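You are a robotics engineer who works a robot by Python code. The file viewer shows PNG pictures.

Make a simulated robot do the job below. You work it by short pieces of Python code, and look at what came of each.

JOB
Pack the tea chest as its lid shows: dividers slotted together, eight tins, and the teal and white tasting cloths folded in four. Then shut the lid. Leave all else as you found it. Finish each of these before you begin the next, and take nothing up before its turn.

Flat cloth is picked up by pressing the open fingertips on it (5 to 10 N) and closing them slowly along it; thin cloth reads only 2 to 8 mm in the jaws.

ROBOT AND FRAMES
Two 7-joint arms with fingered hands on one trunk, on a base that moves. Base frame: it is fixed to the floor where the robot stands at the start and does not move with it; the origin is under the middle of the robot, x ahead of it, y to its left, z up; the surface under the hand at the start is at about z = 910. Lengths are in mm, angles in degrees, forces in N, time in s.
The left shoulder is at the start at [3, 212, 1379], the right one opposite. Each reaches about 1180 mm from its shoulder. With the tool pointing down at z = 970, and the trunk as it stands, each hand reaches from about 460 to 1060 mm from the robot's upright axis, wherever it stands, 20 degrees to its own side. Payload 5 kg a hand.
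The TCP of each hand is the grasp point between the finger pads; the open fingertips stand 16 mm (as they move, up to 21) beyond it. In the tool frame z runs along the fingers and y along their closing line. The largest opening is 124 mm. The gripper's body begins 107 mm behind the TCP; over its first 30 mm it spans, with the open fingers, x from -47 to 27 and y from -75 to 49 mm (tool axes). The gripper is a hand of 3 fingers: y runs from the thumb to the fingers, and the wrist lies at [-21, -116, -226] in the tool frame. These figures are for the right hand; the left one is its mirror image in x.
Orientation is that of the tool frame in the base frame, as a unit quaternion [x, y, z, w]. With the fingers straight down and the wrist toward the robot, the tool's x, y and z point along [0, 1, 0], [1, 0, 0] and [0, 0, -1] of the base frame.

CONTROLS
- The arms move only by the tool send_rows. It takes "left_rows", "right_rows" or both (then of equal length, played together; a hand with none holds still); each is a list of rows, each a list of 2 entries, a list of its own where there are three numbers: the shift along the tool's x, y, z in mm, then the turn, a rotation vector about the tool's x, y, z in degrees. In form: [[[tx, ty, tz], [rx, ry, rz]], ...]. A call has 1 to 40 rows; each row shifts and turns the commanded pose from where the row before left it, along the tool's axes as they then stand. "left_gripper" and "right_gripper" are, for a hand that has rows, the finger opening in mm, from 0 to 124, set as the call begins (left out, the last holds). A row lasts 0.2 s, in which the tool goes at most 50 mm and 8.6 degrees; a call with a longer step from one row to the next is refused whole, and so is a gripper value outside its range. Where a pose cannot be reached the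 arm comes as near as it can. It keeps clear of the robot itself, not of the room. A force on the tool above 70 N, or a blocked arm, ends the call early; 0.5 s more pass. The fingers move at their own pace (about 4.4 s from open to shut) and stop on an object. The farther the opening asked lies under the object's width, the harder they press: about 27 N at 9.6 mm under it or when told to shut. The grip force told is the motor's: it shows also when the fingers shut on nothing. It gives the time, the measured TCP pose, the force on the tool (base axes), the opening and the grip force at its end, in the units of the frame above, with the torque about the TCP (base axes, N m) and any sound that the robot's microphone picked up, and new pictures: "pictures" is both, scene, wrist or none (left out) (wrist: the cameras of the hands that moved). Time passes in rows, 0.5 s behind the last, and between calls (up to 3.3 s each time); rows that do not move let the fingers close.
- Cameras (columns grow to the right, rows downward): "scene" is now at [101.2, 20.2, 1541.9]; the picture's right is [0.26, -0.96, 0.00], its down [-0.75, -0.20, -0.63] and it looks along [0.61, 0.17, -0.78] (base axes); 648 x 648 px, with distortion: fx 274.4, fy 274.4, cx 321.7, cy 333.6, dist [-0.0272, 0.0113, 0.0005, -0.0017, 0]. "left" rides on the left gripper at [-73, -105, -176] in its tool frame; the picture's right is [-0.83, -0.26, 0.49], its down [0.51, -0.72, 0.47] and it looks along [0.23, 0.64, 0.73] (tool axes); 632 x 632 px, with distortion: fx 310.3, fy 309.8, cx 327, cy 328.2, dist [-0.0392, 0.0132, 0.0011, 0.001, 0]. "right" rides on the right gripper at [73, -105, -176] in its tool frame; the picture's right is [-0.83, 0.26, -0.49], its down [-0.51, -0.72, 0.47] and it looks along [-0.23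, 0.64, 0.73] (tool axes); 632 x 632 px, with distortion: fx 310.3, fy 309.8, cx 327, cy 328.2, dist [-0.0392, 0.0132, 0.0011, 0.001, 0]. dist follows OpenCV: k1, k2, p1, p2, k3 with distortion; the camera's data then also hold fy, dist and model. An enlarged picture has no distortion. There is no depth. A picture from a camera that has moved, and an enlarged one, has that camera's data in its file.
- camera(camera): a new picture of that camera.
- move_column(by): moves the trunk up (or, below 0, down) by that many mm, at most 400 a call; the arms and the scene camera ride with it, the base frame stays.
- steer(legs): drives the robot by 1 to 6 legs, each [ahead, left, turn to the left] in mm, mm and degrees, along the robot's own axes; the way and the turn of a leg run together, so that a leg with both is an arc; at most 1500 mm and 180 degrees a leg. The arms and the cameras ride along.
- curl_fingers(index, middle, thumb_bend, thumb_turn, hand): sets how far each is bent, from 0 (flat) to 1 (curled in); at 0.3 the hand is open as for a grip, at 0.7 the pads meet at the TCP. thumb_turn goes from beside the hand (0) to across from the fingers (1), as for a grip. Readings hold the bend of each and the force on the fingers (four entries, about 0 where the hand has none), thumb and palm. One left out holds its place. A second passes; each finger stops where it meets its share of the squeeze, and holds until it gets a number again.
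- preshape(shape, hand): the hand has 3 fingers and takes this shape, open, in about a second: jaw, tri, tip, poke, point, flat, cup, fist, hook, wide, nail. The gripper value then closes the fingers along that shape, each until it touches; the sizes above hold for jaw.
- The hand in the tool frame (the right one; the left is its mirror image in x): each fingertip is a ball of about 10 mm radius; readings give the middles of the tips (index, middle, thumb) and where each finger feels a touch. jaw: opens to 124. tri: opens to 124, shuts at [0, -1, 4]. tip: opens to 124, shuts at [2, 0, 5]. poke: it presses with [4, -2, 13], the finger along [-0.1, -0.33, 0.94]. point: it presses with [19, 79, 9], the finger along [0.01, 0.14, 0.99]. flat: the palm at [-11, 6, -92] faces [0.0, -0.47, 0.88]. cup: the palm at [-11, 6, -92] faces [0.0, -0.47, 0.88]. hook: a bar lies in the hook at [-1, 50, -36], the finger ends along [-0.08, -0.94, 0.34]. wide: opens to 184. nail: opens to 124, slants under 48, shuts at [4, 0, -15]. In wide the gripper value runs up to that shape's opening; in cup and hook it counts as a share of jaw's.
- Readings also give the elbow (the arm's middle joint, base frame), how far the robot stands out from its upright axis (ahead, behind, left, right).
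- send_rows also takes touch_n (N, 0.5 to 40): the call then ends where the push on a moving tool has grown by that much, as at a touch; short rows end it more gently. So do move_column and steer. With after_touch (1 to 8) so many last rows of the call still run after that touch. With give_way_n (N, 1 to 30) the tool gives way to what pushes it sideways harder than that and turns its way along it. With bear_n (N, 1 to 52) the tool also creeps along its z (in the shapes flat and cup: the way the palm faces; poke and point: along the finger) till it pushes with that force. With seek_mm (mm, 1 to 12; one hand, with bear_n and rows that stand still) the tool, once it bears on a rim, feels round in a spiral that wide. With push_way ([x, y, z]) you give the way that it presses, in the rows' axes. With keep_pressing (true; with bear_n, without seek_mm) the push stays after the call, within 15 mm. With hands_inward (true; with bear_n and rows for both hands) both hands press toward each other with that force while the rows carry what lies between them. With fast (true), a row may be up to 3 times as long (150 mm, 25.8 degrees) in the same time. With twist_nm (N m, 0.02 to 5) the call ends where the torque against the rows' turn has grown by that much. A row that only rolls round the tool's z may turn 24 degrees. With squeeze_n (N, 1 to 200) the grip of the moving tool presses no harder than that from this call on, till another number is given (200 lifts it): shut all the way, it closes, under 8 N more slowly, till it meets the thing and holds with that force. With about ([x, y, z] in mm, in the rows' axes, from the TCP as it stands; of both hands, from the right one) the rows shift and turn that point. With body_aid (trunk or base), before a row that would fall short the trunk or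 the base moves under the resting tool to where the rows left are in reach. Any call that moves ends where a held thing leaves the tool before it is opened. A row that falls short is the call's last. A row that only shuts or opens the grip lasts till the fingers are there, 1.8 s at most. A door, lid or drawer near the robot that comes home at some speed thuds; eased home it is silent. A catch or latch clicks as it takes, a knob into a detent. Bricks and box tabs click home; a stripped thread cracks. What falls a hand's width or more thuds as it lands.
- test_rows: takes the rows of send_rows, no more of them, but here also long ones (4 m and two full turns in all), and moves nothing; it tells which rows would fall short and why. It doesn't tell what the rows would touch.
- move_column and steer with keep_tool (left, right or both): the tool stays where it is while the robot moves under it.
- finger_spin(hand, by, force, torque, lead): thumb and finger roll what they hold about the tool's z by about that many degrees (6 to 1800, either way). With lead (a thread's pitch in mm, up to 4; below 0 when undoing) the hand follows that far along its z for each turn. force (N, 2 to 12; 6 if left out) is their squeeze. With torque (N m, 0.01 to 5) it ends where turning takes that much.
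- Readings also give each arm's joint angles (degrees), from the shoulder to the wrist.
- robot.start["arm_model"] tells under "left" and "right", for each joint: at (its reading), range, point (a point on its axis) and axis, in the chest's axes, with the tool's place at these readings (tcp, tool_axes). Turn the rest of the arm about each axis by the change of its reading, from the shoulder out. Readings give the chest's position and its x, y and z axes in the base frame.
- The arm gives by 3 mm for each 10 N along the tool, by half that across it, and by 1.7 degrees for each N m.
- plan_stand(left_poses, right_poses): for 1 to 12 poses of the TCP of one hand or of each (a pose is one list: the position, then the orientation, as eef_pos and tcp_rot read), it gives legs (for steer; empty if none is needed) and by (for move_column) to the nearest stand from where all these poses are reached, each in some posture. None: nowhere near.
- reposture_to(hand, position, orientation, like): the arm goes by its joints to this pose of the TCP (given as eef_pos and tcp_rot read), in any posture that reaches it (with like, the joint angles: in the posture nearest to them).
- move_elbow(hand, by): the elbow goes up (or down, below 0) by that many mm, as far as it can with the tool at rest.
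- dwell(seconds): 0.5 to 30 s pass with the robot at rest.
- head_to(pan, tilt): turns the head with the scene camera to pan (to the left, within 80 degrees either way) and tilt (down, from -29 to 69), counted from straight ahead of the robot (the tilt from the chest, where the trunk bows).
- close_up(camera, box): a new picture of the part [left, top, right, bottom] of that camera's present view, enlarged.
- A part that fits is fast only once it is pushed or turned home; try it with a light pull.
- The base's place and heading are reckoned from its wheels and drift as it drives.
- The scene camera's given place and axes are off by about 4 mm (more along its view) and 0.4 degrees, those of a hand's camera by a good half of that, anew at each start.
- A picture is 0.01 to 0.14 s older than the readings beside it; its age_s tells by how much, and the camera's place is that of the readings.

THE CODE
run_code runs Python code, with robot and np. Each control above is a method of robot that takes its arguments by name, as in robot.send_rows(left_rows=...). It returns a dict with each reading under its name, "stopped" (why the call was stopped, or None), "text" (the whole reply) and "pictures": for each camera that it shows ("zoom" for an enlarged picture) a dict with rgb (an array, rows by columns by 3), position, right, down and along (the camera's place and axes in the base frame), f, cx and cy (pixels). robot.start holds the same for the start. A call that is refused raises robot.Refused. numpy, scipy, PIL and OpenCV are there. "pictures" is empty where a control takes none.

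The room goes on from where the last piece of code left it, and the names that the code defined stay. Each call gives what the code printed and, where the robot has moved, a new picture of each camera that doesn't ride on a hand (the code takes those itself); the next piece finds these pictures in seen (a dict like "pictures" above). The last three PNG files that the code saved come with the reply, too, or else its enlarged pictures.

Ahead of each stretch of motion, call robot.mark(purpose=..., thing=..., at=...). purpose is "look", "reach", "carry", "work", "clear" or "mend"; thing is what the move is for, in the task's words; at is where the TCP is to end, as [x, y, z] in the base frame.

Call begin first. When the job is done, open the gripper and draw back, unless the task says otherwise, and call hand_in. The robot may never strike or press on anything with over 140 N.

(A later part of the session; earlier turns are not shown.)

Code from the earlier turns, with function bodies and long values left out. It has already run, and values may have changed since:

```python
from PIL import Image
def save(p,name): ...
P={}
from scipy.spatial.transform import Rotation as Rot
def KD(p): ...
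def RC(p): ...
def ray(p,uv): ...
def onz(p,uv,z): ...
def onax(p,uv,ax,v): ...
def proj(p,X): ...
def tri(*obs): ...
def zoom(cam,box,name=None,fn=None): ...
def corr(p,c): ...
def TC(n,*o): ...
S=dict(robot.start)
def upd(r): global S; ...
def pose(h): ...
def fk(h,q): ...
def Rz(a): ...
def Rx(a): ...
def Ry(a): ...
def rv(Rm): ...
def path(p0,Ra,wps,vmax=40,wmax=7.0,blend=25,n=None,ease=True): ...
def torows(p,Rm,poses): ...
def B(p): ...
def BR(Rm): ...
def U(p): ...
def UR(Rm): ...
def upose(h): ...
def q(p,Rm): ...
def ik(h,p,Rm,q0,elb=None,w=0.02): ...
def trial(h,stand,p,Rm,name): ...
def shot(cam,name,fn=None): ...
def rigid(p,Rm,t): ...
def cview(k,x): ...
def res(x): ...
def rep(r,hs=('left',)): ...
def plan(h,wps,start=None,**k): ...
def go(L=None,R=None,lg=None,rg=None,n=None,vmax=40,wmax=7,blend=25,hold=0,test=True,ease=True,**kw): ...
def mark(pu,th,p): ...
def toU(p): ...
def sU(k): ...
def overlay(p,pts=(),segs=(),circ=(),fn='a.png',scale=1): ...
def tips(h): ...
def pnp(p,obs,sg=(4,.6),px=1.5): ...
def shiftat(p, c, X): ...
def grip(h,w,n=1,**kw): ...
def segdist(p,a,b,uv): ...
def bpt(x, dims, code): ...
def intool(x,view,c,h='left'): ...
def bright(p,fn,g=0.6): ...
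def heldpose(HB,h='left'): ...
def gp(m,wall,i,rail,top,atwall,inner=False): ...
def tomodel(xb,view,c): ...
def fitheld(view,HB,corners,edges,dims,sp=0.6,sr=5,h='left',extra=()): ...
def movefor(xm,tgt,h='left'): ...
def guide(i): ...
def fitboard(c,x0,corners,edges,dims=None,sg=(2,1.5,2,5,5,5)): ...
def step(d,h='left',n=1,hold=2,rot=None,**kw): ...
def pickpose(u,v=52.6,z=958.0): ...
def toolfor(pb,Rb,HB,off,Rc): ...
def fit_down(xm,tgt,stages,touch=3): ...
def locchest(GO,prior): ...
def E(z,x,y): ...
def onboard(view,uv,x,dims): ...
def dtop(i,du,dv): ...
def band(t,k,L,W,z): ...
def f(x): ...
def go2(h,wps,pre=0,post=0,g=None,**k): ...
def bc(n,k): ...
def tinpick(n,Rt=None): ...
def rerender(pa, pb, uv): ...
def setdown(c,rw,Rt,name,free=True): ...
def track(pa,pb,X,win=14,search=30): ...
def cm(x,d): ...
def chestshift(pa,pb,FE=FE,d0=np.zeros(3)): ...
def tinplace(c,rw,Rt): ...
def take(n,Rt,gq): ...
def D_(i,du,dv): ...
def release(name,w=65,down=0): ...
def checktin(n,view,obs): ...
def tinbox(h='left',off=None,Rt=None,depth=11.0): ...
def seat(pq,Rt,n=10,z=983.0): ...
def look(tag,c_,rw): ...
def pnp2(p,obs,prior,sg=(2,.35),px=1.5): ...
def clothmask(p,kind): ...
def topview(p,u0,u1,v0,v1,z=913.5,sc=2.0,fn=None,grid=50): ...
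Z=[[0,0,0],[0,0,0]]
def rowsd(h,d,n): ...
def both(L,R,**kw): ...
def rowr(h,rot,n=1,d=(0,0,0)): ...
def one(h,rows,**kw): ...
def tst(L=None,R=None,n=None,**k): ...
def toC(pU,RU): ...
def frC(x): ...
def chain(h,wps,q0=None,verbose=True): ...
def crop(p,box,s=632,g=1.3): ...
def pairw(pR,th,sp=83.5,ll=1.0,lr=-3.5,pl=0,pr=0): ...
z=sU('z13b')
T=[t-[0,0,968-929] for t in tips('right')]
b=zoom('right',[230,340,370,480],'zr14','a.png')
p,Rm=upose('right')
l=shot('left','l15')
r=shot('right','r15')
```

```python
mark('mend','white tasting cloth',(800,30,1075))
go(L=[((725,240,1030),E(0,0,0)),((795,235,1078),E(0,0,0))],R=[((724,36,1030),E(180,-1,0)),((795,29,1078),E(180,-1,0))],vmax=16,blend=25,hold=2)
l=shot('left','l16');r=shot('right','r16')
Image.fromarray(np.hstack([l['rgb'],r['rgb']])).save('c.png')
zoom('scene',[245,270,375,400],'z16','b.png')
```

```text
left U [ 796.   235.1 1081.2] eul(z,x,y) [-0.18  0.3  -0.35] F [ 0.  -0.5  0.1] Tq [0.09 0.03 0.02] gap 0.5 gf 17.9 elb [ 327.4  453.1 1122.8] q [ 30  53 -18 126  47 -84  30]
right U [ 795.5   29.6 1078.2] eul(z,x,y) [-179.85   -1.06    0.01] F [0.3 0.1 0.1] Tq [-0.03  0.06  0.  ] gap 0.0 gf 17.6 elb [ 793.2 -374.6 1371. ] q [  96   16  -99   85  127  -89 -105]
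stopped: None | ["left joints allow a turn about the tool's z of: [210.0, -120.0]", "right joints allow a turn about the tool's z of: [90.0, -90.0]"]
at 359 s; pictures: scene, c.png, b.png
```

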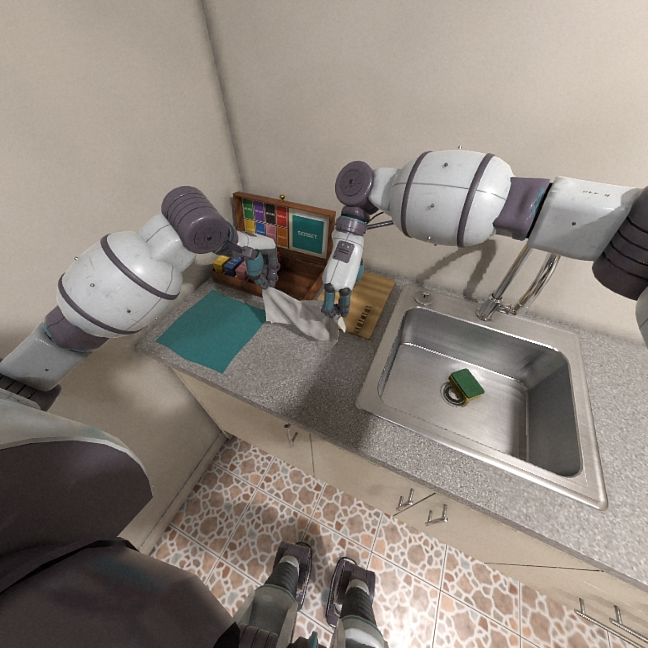

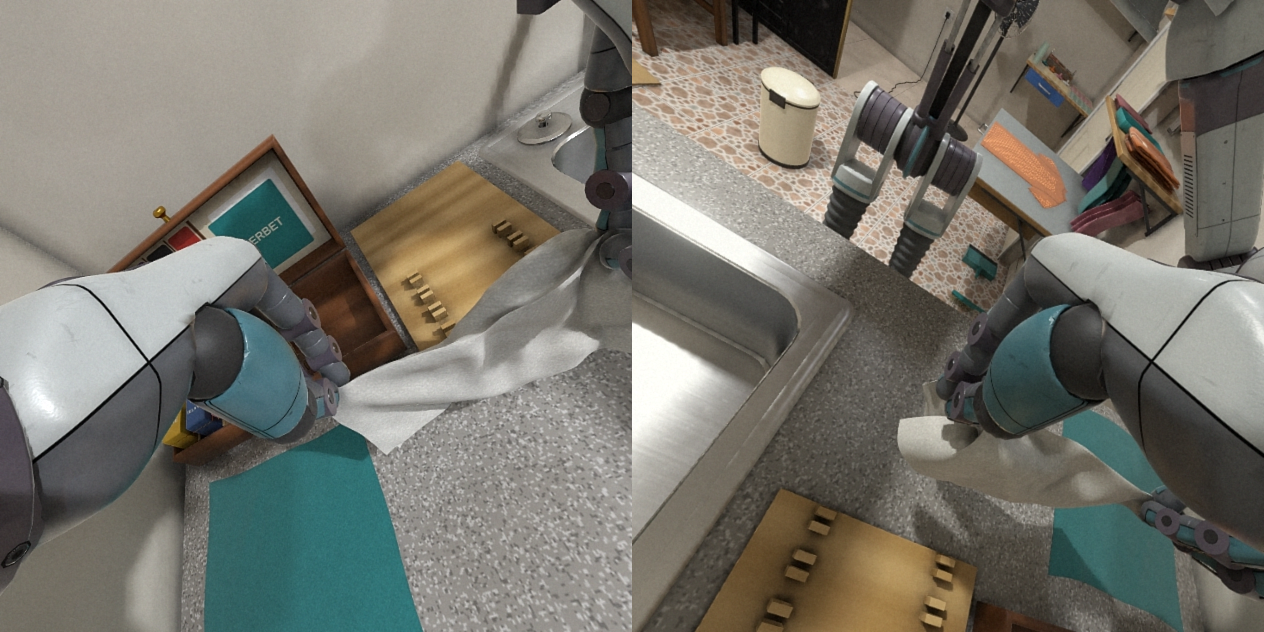

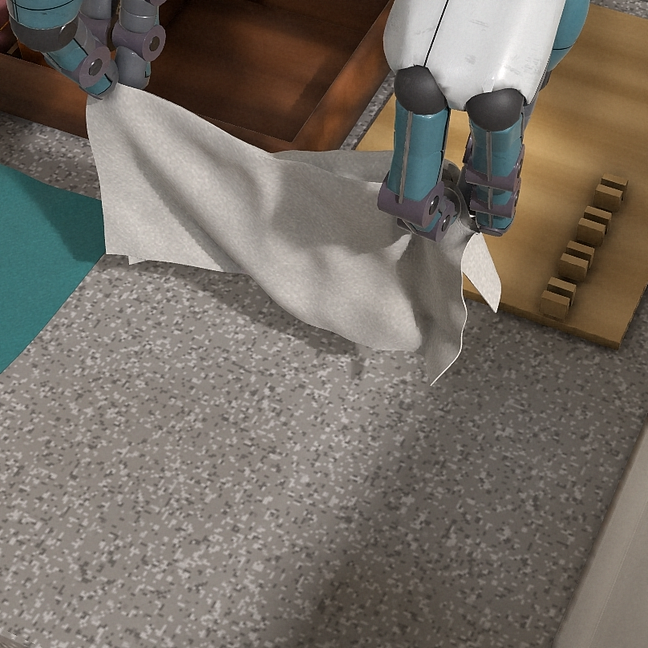

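```python
mark('mend','white tasting cloth',(795,12,1078))
one('right',rowsd('right',(0,-24,0),10),touch_n=2)
rep(S,('left',))
l=shot('left','l17');r=shot('right','r17')
a=zoom('left',[320,200,632,512],'zl17');b=zoom('right',[230,300,560,630],'zr17')
Image.fromarray(np.hstack([a['rgb'],b['rgb']])).point(lambda x:min(255,x*1.2)).save('c.png')
zoom('scene',[255,270,365,380],'z17','b.png')
```

```text
right U [ 795.7   16.3 1077.9] eul(z,x,y) [-179.85   -1.07   -0.15] F [-0.1  2.  -0.2] Tq [-0.04  0.03  0.02] gap 0.0 gf 18.1 elb [ 792.9 -387.  1373.8] q [  97   17  -99   86  127  -88 -105]
stopped: stopped in row 7 (right hand): the force on the tool changed by as much as was asked; the commanded pose now lies on the row's line, as far along as the tool got | ["right joints allow a turn about the tool's z of: [90.0, -80.0]", "stopped in row 7 (right hand): the force on the tool changed by as much as was asked; the commanded pose now lies on the row's line, as far along as the tool got"]
[[9.5, 0.8, 3.8], [-15.0, 7.7, 5.1], [-2.3, -7.2, 3.7]] [0.1, 0.0, 0.1, 0.0, 0.1, 0.1]
left U [ 796.   234.2 1080.9] eul(z,x,y) [-0.18  0.3  -0.35] F [-0.1 -2.1  0. ] Tq [0.04 0.   0.  ] gap 0.5 gf 18.3 elb [ 327.3  452.  1122.1] q [ 30  53 -18 126  46 -85  30]
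stopped: stopped in row 7 (right hand): the force on the tool changed by as much as was asked; the commanded pose now lies on the row's line, as far along as the tool got | ["right joints allow a turn about the tool's z of: [90.0, -80.0]", "stopped in row 7 (right hand): the force on the tool changed by as much as was asked; the commanded pose now lies on the row's line, as far along as the tool got"]
at 362 s; pictures: scene, c.png, b.png
```

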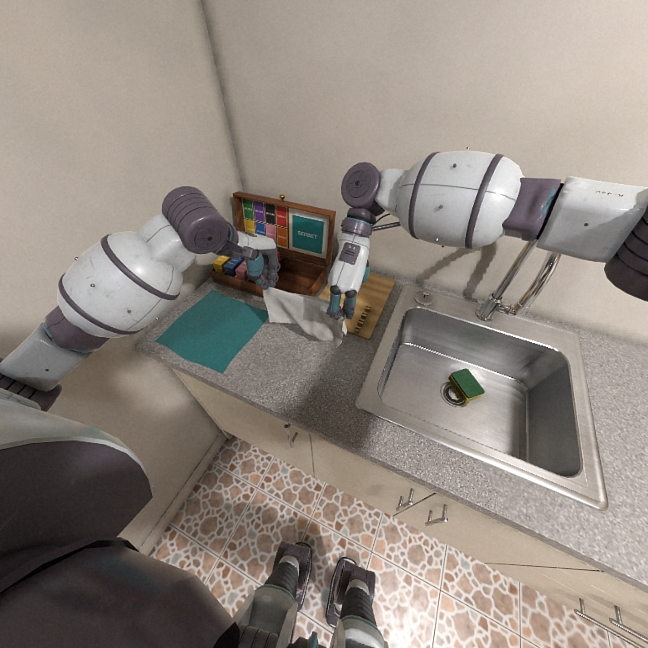

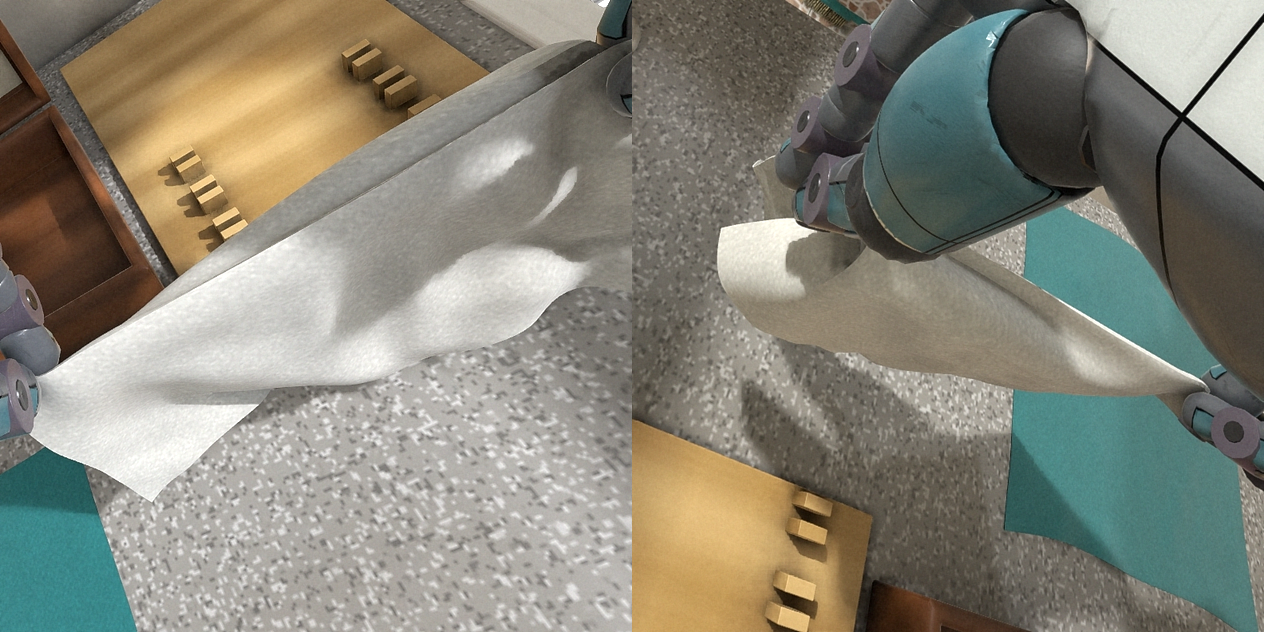

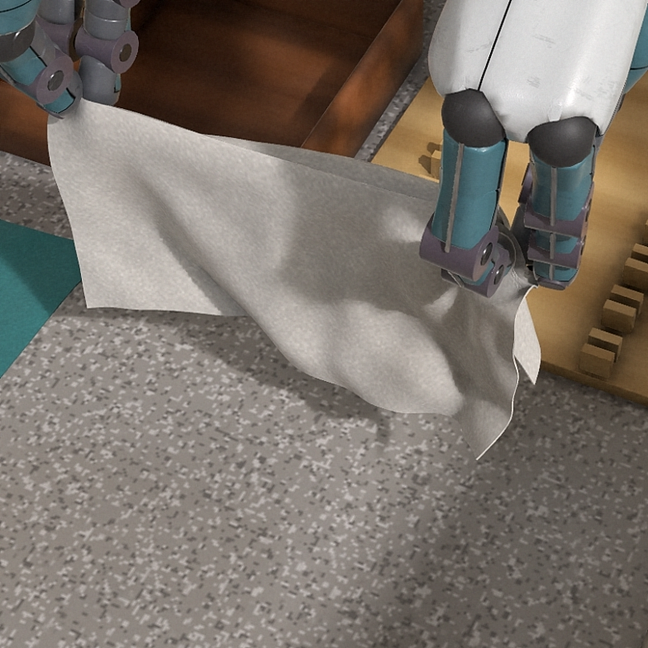

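```python
z=sU('z17');r=toU(P['zr17']);l=toU(P['zl17'])
print('near right',tri((z,(478,460)),(r,(753-632,166))))
print('near left',tri((z,(87,308)),(l,(153,501))))
for zz in(1000,980,960,940):print('far right',onz(z,(535,385),zz),'near right',onz(z,(478,460),zz))
print('far lobe',[onz(r,(720-632,228),zz) for zz in(1020,1000,980,960)])
z16=sU('z16');print([onz(z16,(130,264),zz) for zz in(970,950,930)],[onz(z16,(106,254),zz) for zz in(970,950,930)])
zoom('scene',[320,300,360,350],'z17b','b.png')
zoom('right',[250,340,350,480],'zr17b','a.png')
```

```text
near right (array([755.2,  19.4, 984.8]), array([1.3, 1.3]))
near left (array([778.8, 233.7, 958.8]), array([0.6, 0.6]))
far right [ 792.1   10.2 1000. ] near right [ 745.1   17.  1000. ]
far right [807.6  14.9 980. ] near right [758.8  22.  980. ]
far right [823.1  19.7 960. ] near right [772.6  27.  960. ]
far right [838.6  24.4 940. ] near right [786.3  32.  940. ]
far lobe [array([ 807.4,    4.4, 1020. ]), array([ 799.4,    9.9, 1000. ]), array([791.4,  15.4, 980. ]), array([783.4,  20.9, 960. ])]
[array([769.8, 222.8, 970. ]), array([783.7, 234.7, 950. ]), array([797.6, 246.6, 930. ])] [array([770.6, 239. , 970. ]), array([784.6, 251.5, 950. ]), array([798.5, 264. , 930. ])]
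at 362 s; pictures: b.png, a.png
```

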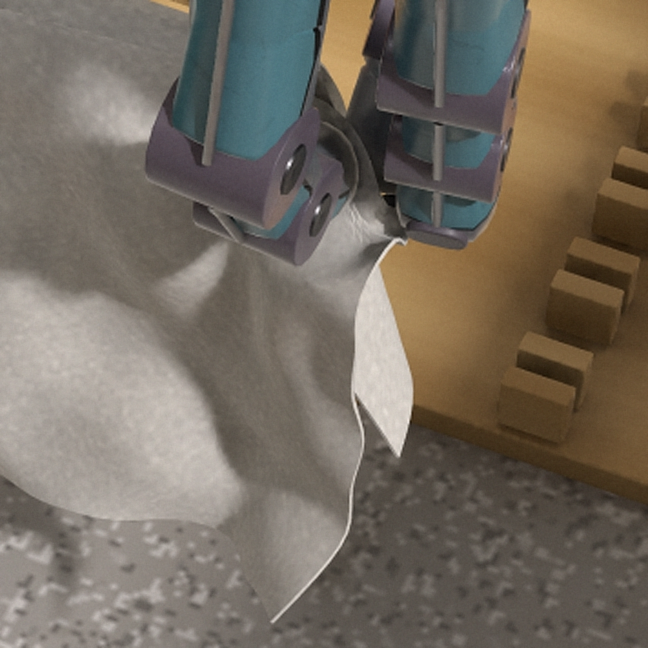

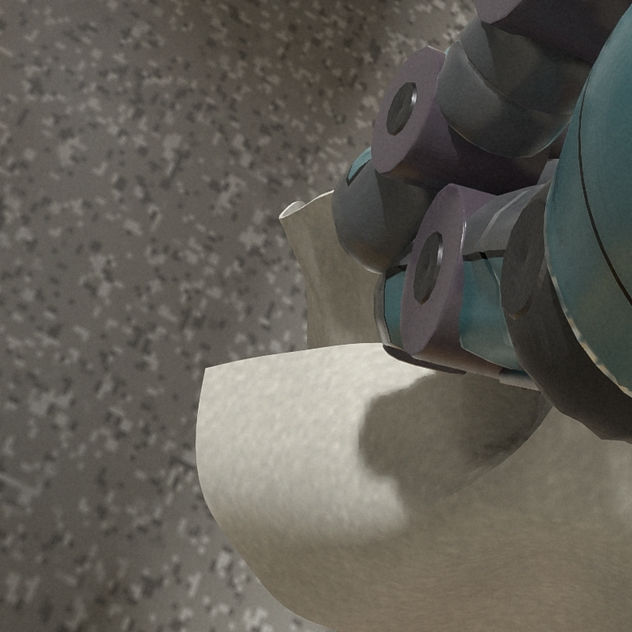

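```python
mark('mend','white tasting cloth',(650,234,940))
wl=[((788,234.3,1042),E(0,0,-3)),((742,234.3,1016),E(0,0,-10)),((692,234.3,978),E(0,-1,-18)),((648,234.3,940),E(0,-2,-25))]
wr=[((792,17.5,1024),E(180,-1,3)),((752,17.5,1000),E(180,-1,12)),((706,17.5,970),E(180,-1,22)),((664,17.5,940),E(180,-1,30))]
print(tst(L=wl,R=wr,vmax=16,wmax=4,blend=15))
chain('right',wr);chain('left',wl)
```

```text
every row is in reach
left fingertips at the last pose, as now bent (base frame): [[612.0, 333.0, 942.0], [602.0, 357.0, 940.0], [598.0, 342.0, 941.0]]
right fingertips at the last pose, as now bent (base frame): [[655.0, 121.0, 937.0], [645.0, 144.0, 933.0], [659.0, 134.0, 941.0]]
right [ 792.   18. 1024.] err 0.0 0.0 q [  94   17 -102   88  122  -84 -105] elb [ 792. -385. 1353.] wr [ 896.   35. 1256.]
right [ 752.   18. 1000.] err 0.0 0.0 q [  95   18 -105   99  112  -75  -96] elb [ 792. -392. 1360.] wr [ 818.   34. 1245.]
right [706.  18. 970.] err 0.0 0.0 q [  96   16 -109  109   98  -68  -82] elb [ 793. -381. 1363.] wr [ 729.   34. 1223.]
right [664.  18. 940.] err 0.0 0.0 q [  95   13 -113  116   85  -66  -68] elb [ 793. -354. 1352.] wr [ 651.   34. 1193.]
left [ 788.  234. 1042.] err 0.0 0.0 q [ 23  54 -17 127  42 -78  30] elb [ 292.  451. 1111.] wr [ 661.  256. 1261.]
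left [ 742.  234. 1016.] err 0.0 0.0 q [  6  56  -8 133  35 -66  32] elb [ 206.  449. 1107.] wr [ 589.  256. 1218.]
left [692. 234. 978.] err 0.0 0.0 q [-15  51   4 137  25 -52  30] elb [ 101.  409. 1086.] wr [ 512.  259. 1156.]
left [648. 234. 940.] err 0.0 0.0 q [-29  43   9 137  19 -36  26] elb [  15.  354. 1080.] wr [ 448.  261. 1095.]
at 362 s; pictures: scene
```

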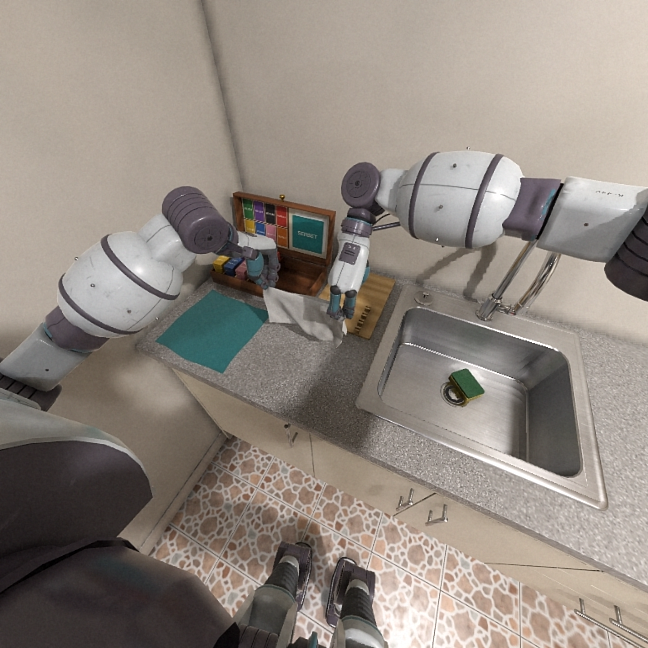

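```python
go(L=wl,R=wr,vmax=16,wmax=4,blend=15)
l=shot('left','l18');r=shot('right','r18')
Image.fromarray(np.hstack([l['rgb'],r['rgb']])).save('c.png')
zoom('scene',[225,310,355,440],'z18','b.png')
```

```text
left U [648.2 234.6 941.7] eul(z,x,y) [  0.18  -2.06 -25.23] F [ 1.1 -3.5  1.2] Tq [0.04 0.24 0.02] gap 0.5 gf 18.1 elb [  18.9  376.3 1100. ] q [-30  47   8 137  14 -35  33]
right U [663.8  18.4 939.4] eul(z,x,y) [-179.81   -1.03   30.04] F [-1.4  2.8 -1.1] Tq [ 0.07 -0.2   0.03] gap 0.0 gf 17.6 elb [ 793.7 -347.5 1365. ] q [  97   12 -114  116   85  -64  -67]
stopped: None | ["left joints allow a turn about the tool's z of: [40.0, -70.0]", "right joints allow a turn about the tool's z of: [230.0, -160.0]"]
at 366 s; pictures: scene, c.png, b.png
```

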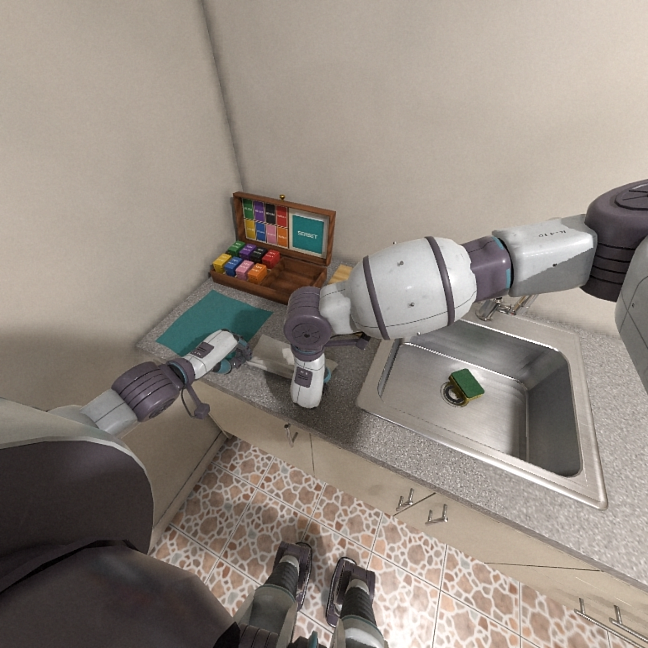

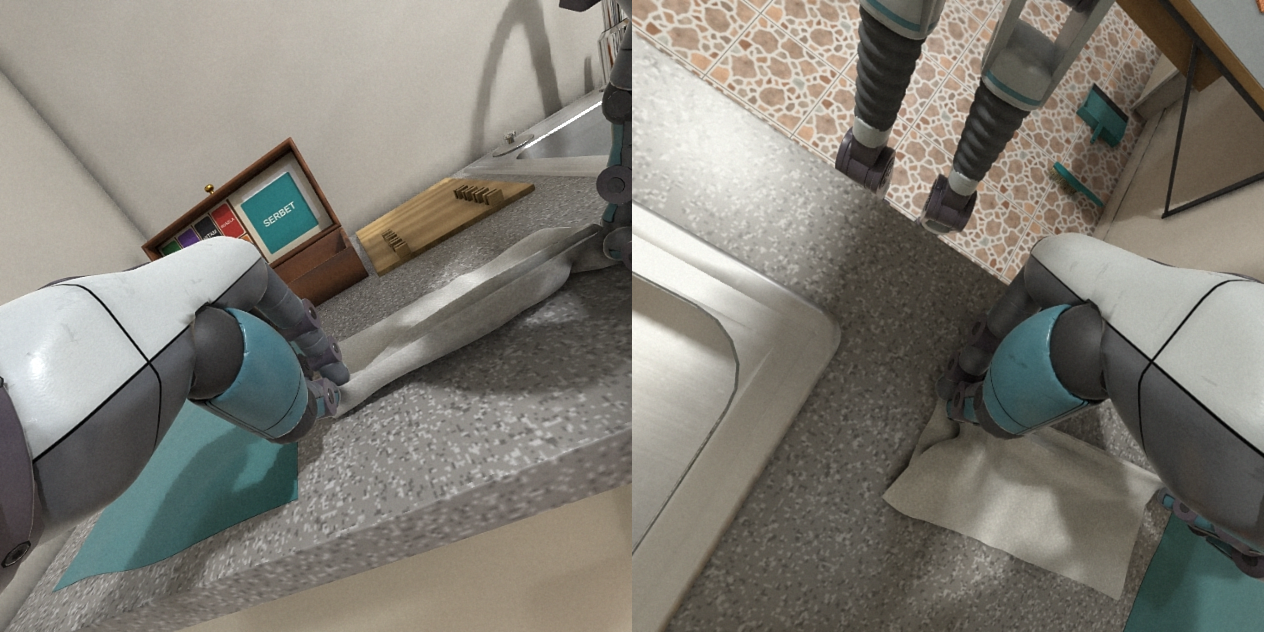

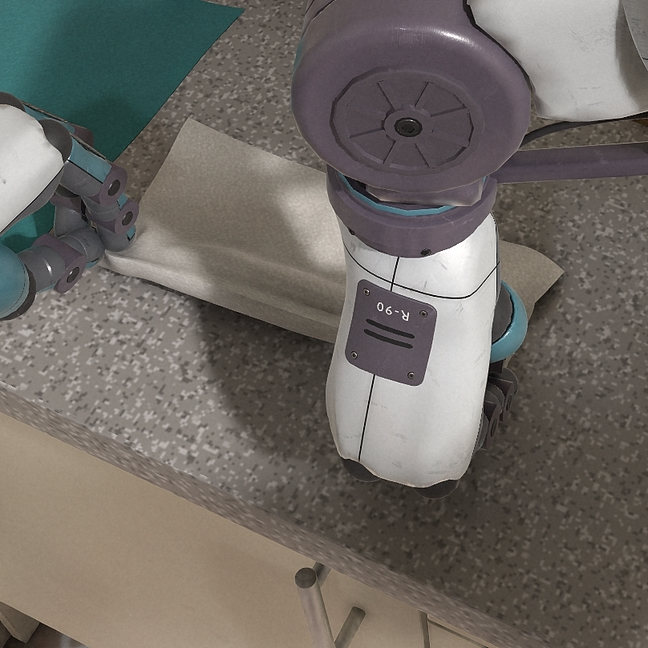

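```python
r=toU(zoom('right',[230,340,550,632],'zr18'))
topview(r,610,810,-30,280,z=917,sc=2.6,fn='a.png',grid=25)
a=zoom('left',[330,190,632,492],'zl18');b=zoom('right',[235,380,395,540],'zr18b')
Image.fromarray(np.hstack([a['rgb'],b['rgb']])).point(lambda x:min(255,x*1.5)).save('c.png')
```

```text
at 366 s; pictures: a.png, c.png
```

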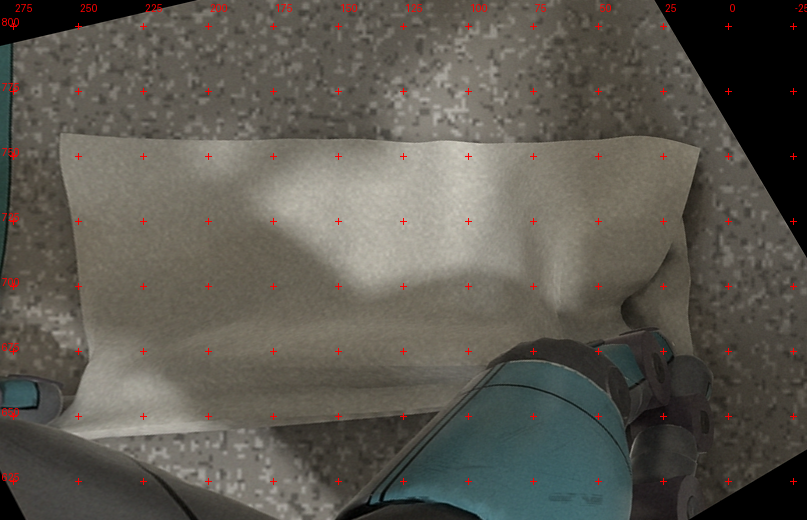

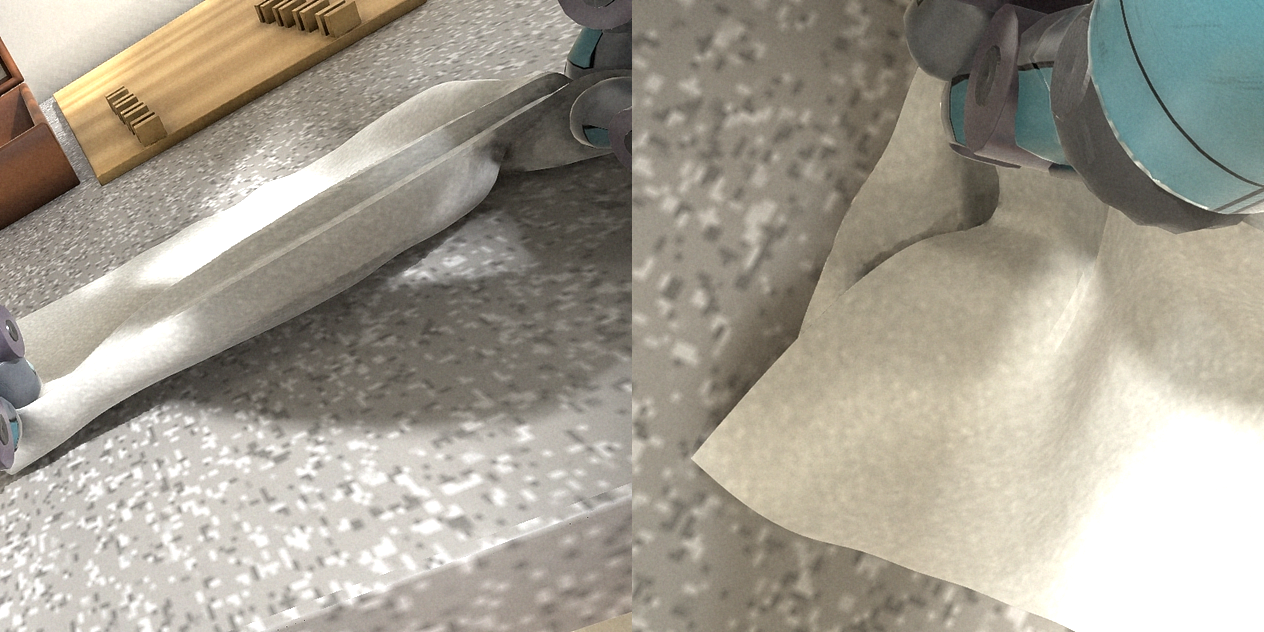

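```python
mark('mend','white tasting cloth',(606,234,940))
pl,Rl=upose('left');pr,Rr=upose('right')
go(L=[(pl+[-42,-0.5,-1],Rl)],R=[(pr+[-42,0,0],Rr)],vmax=12)
r=toU(zoom('right',[230,340,550,632],'zr19'))
topview(r,570,770,-30,280,z=917,sc=2.6,fn='a.png',grid=25)
a=zoom('left',[330,190,632,492],'zl19');b=zoom('right',[235,380,395,540],'zr19b')
Image.fromarray(np.hstack([a['rgb'],b['rgb']])).point(lambda x:min(255,x*1.5)).save('c.png')
```

```text
left U [605.8 234.2 941.4] eul(z,x,y) [  0.07  -2.2  -25.24] F [ 0.9 -2.8  1.5] Tq [ 0.02  0.29 -0.04] gap 0.5 gf 18.0 elb [ -26.1  360.6 1122.7] q [-39  45  13 140  14 -31  32]
right U [621.8  18.7 939.2] eul(z,x,y) [-179.89   -1.04   30.21] F [-1.4  2.8 -0.8] Tq [-0.02 -0.22  0.03] gap 0.0 gf 18.1 elb [ 792.5 -332.  1358.1] q [  96   10 -114  119   83  -65  -61]
stopped: None | ["left joints allow a turn about the tool's z of: [40.0, -30.0]", "right joints allow a turn about the tool's z of: [220.0, -160.0]"]
at 368 s; pictures: scene, a.png, c.png
```

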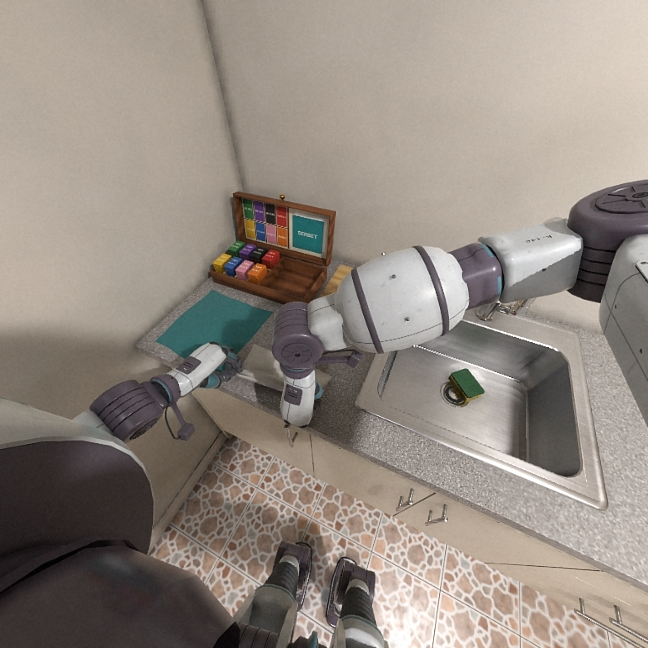

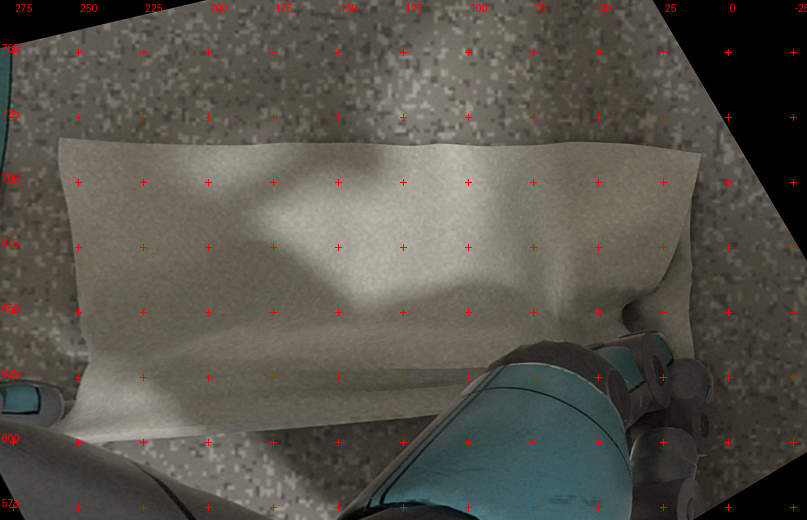

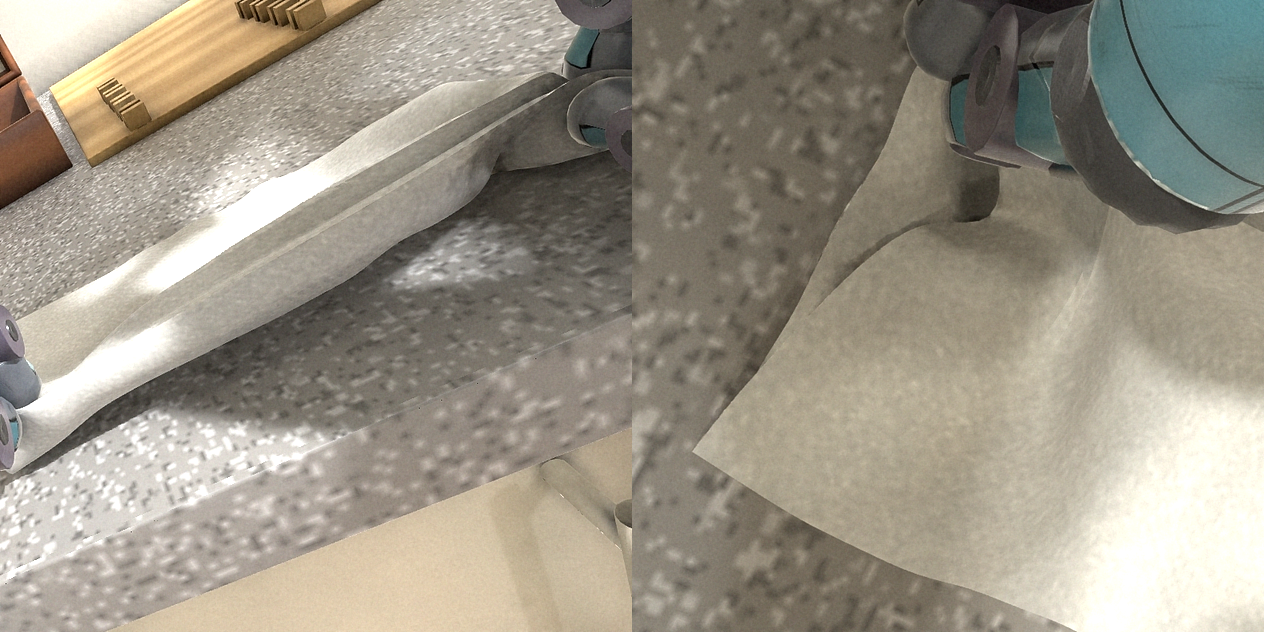

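```python
mark('clear','white tasting cloth',(592,234,940))
both(rowsd('left',(-10,0,-2),6)+[Z],[Z]*3+rowsd('right',(-18,0,-1),4),left_gripper=28,right_gripper=30)
r=toU(zoom('right',[230,340,550,632],'zr20'))
topview(r,570,770,-30,280,z=917,sc=2.6,fn='a.png',grid=25)
a=zoom('left',[330,170,632,472],'zl20');b=zoom('right',[225,360,395,530],'zr20b')
Image.fromarray(np.hstack([a['rgb'],b['rgb']])).point(lambda x:min(255,x*1.5)).save('c.png')
```

```text
left U [596.4 233.9 938.8] eul(z,x,y) [  0.16  -2.13 -25.15] F [ 0.8 -0.   1. ] Tq [ 0.02  0.25 -0.03] gap 28.0 gf 0.2 elb [ -35.4  355.2 1128. ] q [-41  44  14 140  14 -30  32]
right U [603.6  17.8 938.5] eul(z,x,y) [-179.84   -0.95   30.11] F [-1.3  0.  -1.4] Tq [-0.02 -0.24  0.  ] gap 28.9 gf 0.0 elb [ 791.4 -324.7 1355. ] q [  95    9 -115  121   81  -65  -58]
stopped: None | ["left joints allow a turn about the tool's z of: [40.0, -20.0]", "right joints allow a turn about the tool's z of: [210.0, -150.0]"]
left [[-8.4, 23.7, 4.2], [15.0, 23.5, 5.4], [1.3, -25.3, 3.1]] [0.0, 0.0, 0.0, 0.0, 0.1, 0.0]
right [[7.5, 25.5, 5.1], [-15.2, 25.1, 5.9], [0.6, -26.4, 3.9]] [0.1, 0.0, 0.0, 0.0, 0.1, 0.0]
at 370 s; pictures: scene, a.png, c.png
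```

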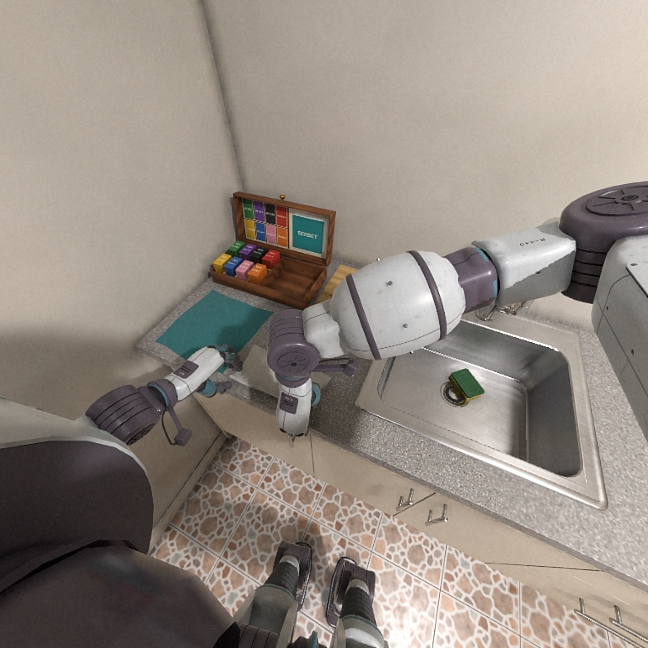

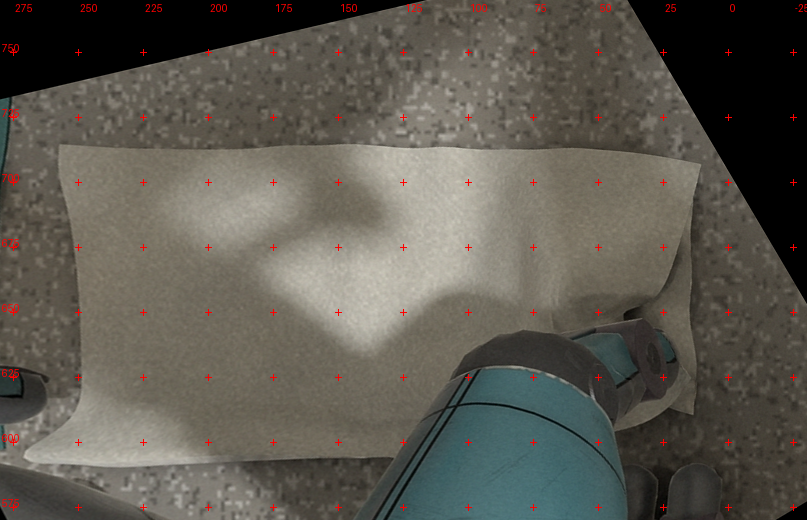

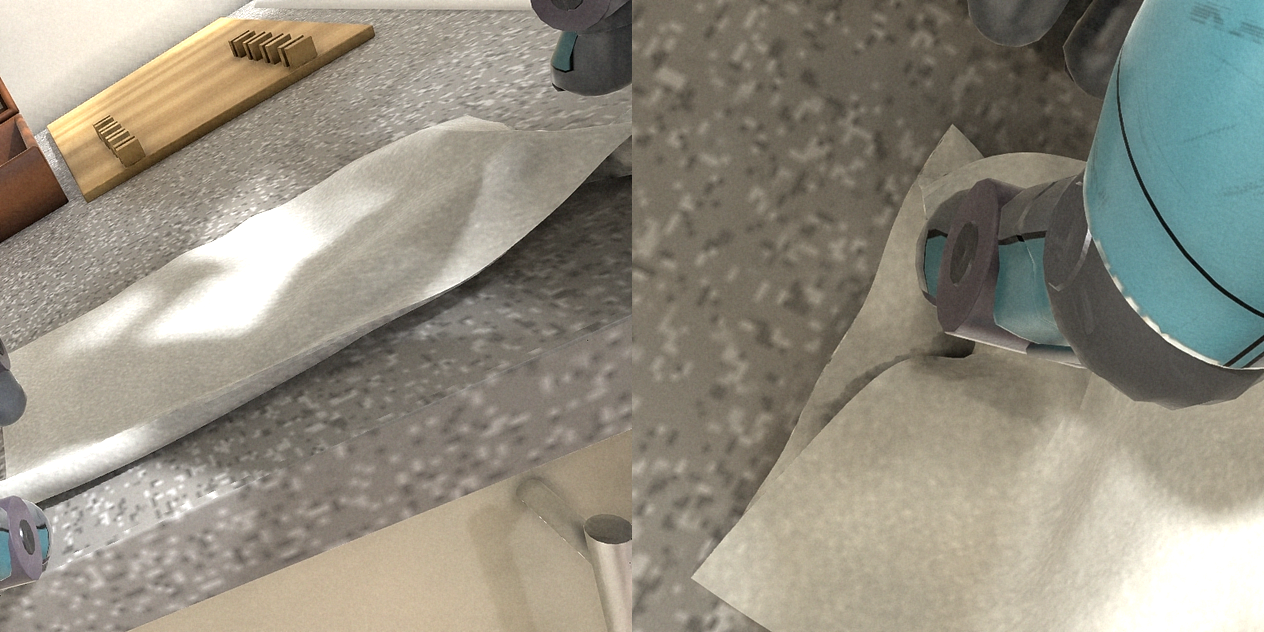

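```python
mark('reach','white tasting cloth',(690,134,945))
go(L=[((600,236,968),E(-10,-2,-20)),((660,225,1000),E(-60,0,-3))],R=[((600,16,968),E(172,-1,24)),((615,35,1000),E(120,-2,3))],vmax=30,wmax=6.5,blend=15,hold=1)
l=shot('left','l21');r=shot('right','r21')
Image.fromarray(np.hstack([l['rgb'],r['rgb']])).save('c.png')
zoom('scene',[225,325,345,445],'z21','b.png')
```

```text
left U [620.7 232.8 979.8] eul(z,x,y) [-26.48   0.68 -14.69] F [ 0.7 -0.3  0.8] Tq [ 0.09  0.17 -0.03] gap 28.0 gf 0.0 elb [ 105.1  511.8 1318.9] q [-58  78  33 136  52 -21  12]
right U [605.7  22.3 980.1] eul(z,x,y) [153.39  -3.38  16.52] F [-0.5 -0.2 -0.6] Tq [ 0.03 -0.07 -0.01] gap 28.9 gf 0.0 elb [ 790.3 -396.7 1345. ] q [  93   18 -107  120   90  -58  -45]
stopped: stopped in row 8 (left hand): the arm was blocked; the commanded pose is now the measured one | ["left joints allow a turn about the tool's z of: [0.0, -30.0]", "right joints allow a turn about the tool's z of: [120.0, -170.0]", 'the left forearm leant on something, up to 44 N', 'stops so far: 1', 'stopped in row 8 (left hand): the arm was blocked; the commanded pose is now the measured one']
at 372 s; pictures: scene, c.png, b.png
```

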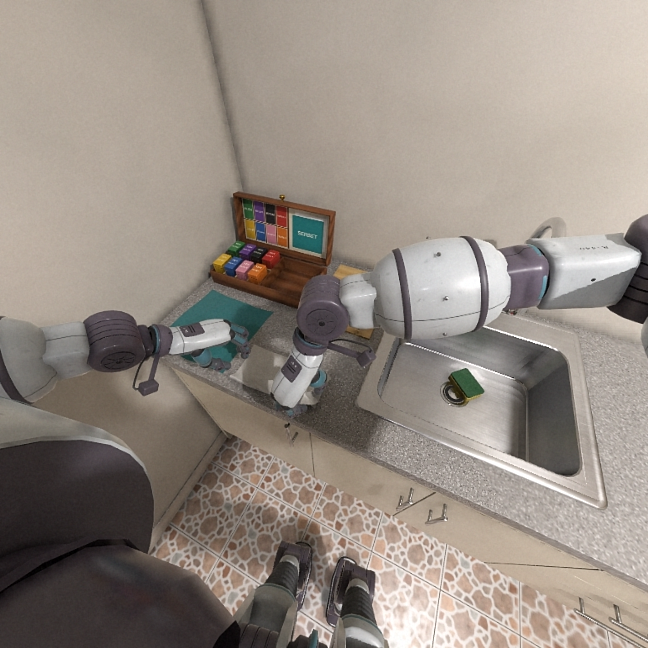

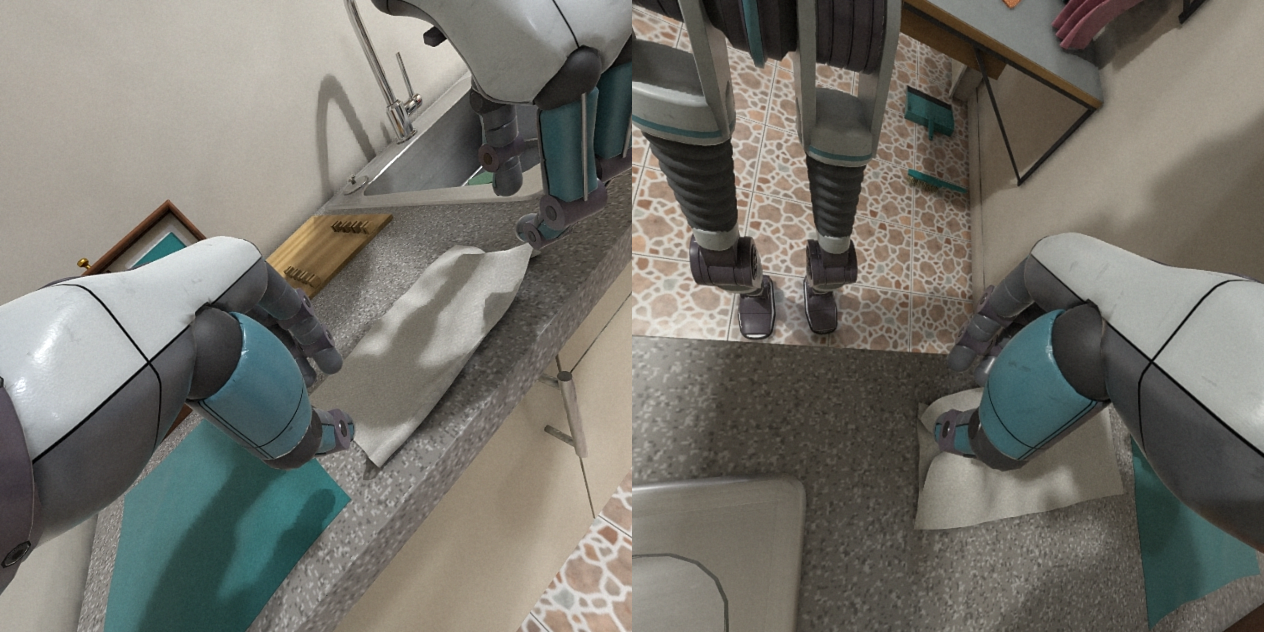

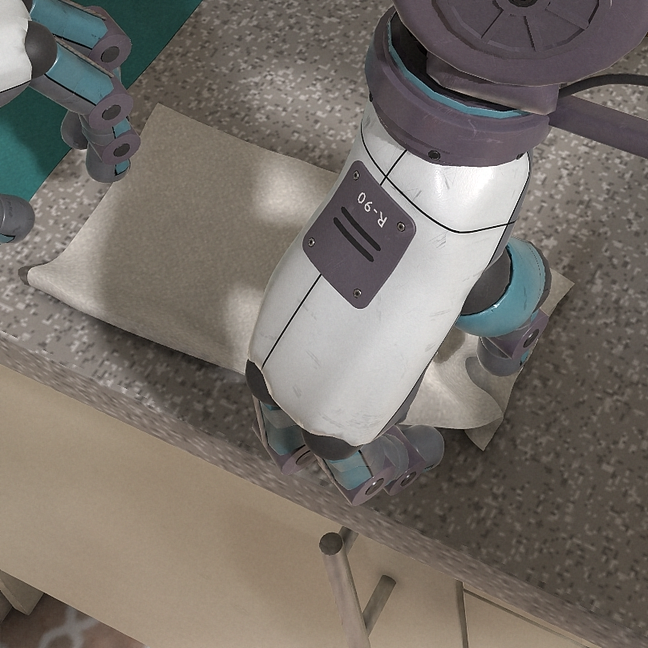

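```python
print(S['text'][-900:])
q=np.array(S['left_joint angles']);p,Rm=upose('left');a,b=toC(p,Rm)
_,_,pts=fk('left',q);print([np.round(frC(x)) for x in pts])
sh,el,wr=pts[1],pts[3],pts[5];ax=(wr-sh)/np.linalg.norm(wr-sh)
for ang in(-10,0,10,20,30,40,50,60):
  for sg in(1,):
    e=sh+Rot.from_rotvec(ax*np.radians(-ang)).apply(el-sh)
    qq,e1,e2,pp=ik('left',a,b,q,elb=e)
    print(ang,np.round(qq).astype(int),round(e1,1),np.round(frC(pp[3])),np.round(frC(pp[4])))
```

```text
ht_finger_gap: 28.9
right_finger_force: 0.0
right_shape: jaw
right_bend: [0.6, 0.6, 0.61, 1.0]
right_finger forces: [0.1, 0.0, 0.0, 0.0, 0.0, 0.0]
right_fingertips: [[7.5, 25.5, 5.1], [-15.2, 25.1, 5.9], [0.6, -26.4, 3.9]]
right_joint angles: [93.4, 18.0, -107.2, 120.2, 90.3, -58.4, -45.0]
right_elbow: [846.1, -257.1, 1345.0]
left joints allow a turn about the tool's z of: [0.0, -30.0]
right joints allow a turn about the tool's z of: [120.0, -170.0]
the left forearm leant on something, up to 44 N
trunk travel left (down, up): [-565.0, -1.0]
robot x, y, heading: [297.7, -106.0, 19.6]
stands out: [540.0, 260.0, 770.0, 410.0]
chest position: [280.8, -110.4, 1382.2]
chest axes: [[0.9371, 0.331, -0.1113], [-0.333, 0.9429, 0.0004], [0.1051, 0.0367, 0.9938]]
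head pan, tilt: [15.3, 50.9]
stops so far: 1
stopped in row 8 (left hand): the arm was blocked; the commanded pose is now the measured one
[array([ 256.,  -27., 1380.]), array([ 242.,   56., 1380.]), array([ 192.,  190., 1368.]), array([ 105.,  512., 1320.]), array([ 233.,  472., 1261.]), array([ 478.,  326., 1169.]), array([ 517.,  307., 1135.])]
-10 [-66  80  40 136  48 -19  17] 0.0 [ 115.  516. 1336.] [ 239.  475. 1272.]
0 [-58  78  33 136  52 -21  13] 0.0 [ 105.  512. 1320.] [ 233.  472. 1261.]
10 [-43  70  23 136  60 -29   0] 0.0 [  76.  489. 1258.] [ 212.  457. 1218.]
20 [-35  62  20 136  64 -37  -8] 0.0 [  56.  458. 1197.] [ 198.  435. 1175.]
30 [-29  54  20 136  66 -46 -14] 0.0 [  46.  420. 1137.] [ 191.  408. 1133.]
40 [-24  45  21 136  66 -55 -19] 0.0 [  46.  376. 1081.] [ 192.  378. 1094.]
50 [-20  37  22 136  65 -63 -24] 0.0 [  57.  327. 1030.] [ 199.  343. 1059.]
60 [-16  29  25 136  64 -72 -28] 0.0 [ 77. 274. 986.] [ 213.  307. 1028.]
at 372 s; pictures: none, as the robot has not moved
```

```python
robot.mark(purpose='mend',thing='left elbow off the wall',at=S['left_eef_pos'])
r=upd(robot.move_elbow(hand='left',by=-320));rep(r,('left','right'))
l=toU(shot('left','l22'));r=toU(shot('right','r22'))
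zoom('left',[320,200,600,480],'zl22','a.png');zoom('right',[260,340,520,600],'zr22','b.png')
```

```text
left U [621.9 233.7 982.3] eul(z,x,y) [-26.62   0.84 -15.07] F [0.3 0.  0.7] Tq [ 0.04  0.13 -0.03] gap 28.0 gf 0.1 elb [  66.3  303.2 1008.1] q [-18  33  24 136  65 -67 -26]
right U [605.7  23.6 980. ] eul(z,x,y) [153.38  -3.31  16.62] F [-0.8 -0.1 -0.5] Tq [ 0.01 -0.14 -0.02] gap 28.9 gf 0.0 elb [ 790.4 -395.8 1344.9] q [  93   18 -107  120   90  -58  -45]
stopped: None | ['the left forearm leant on something, up to 5 N', 'stops so far: 1']
at 375 s; pictures: scene, a.png, b.png
```

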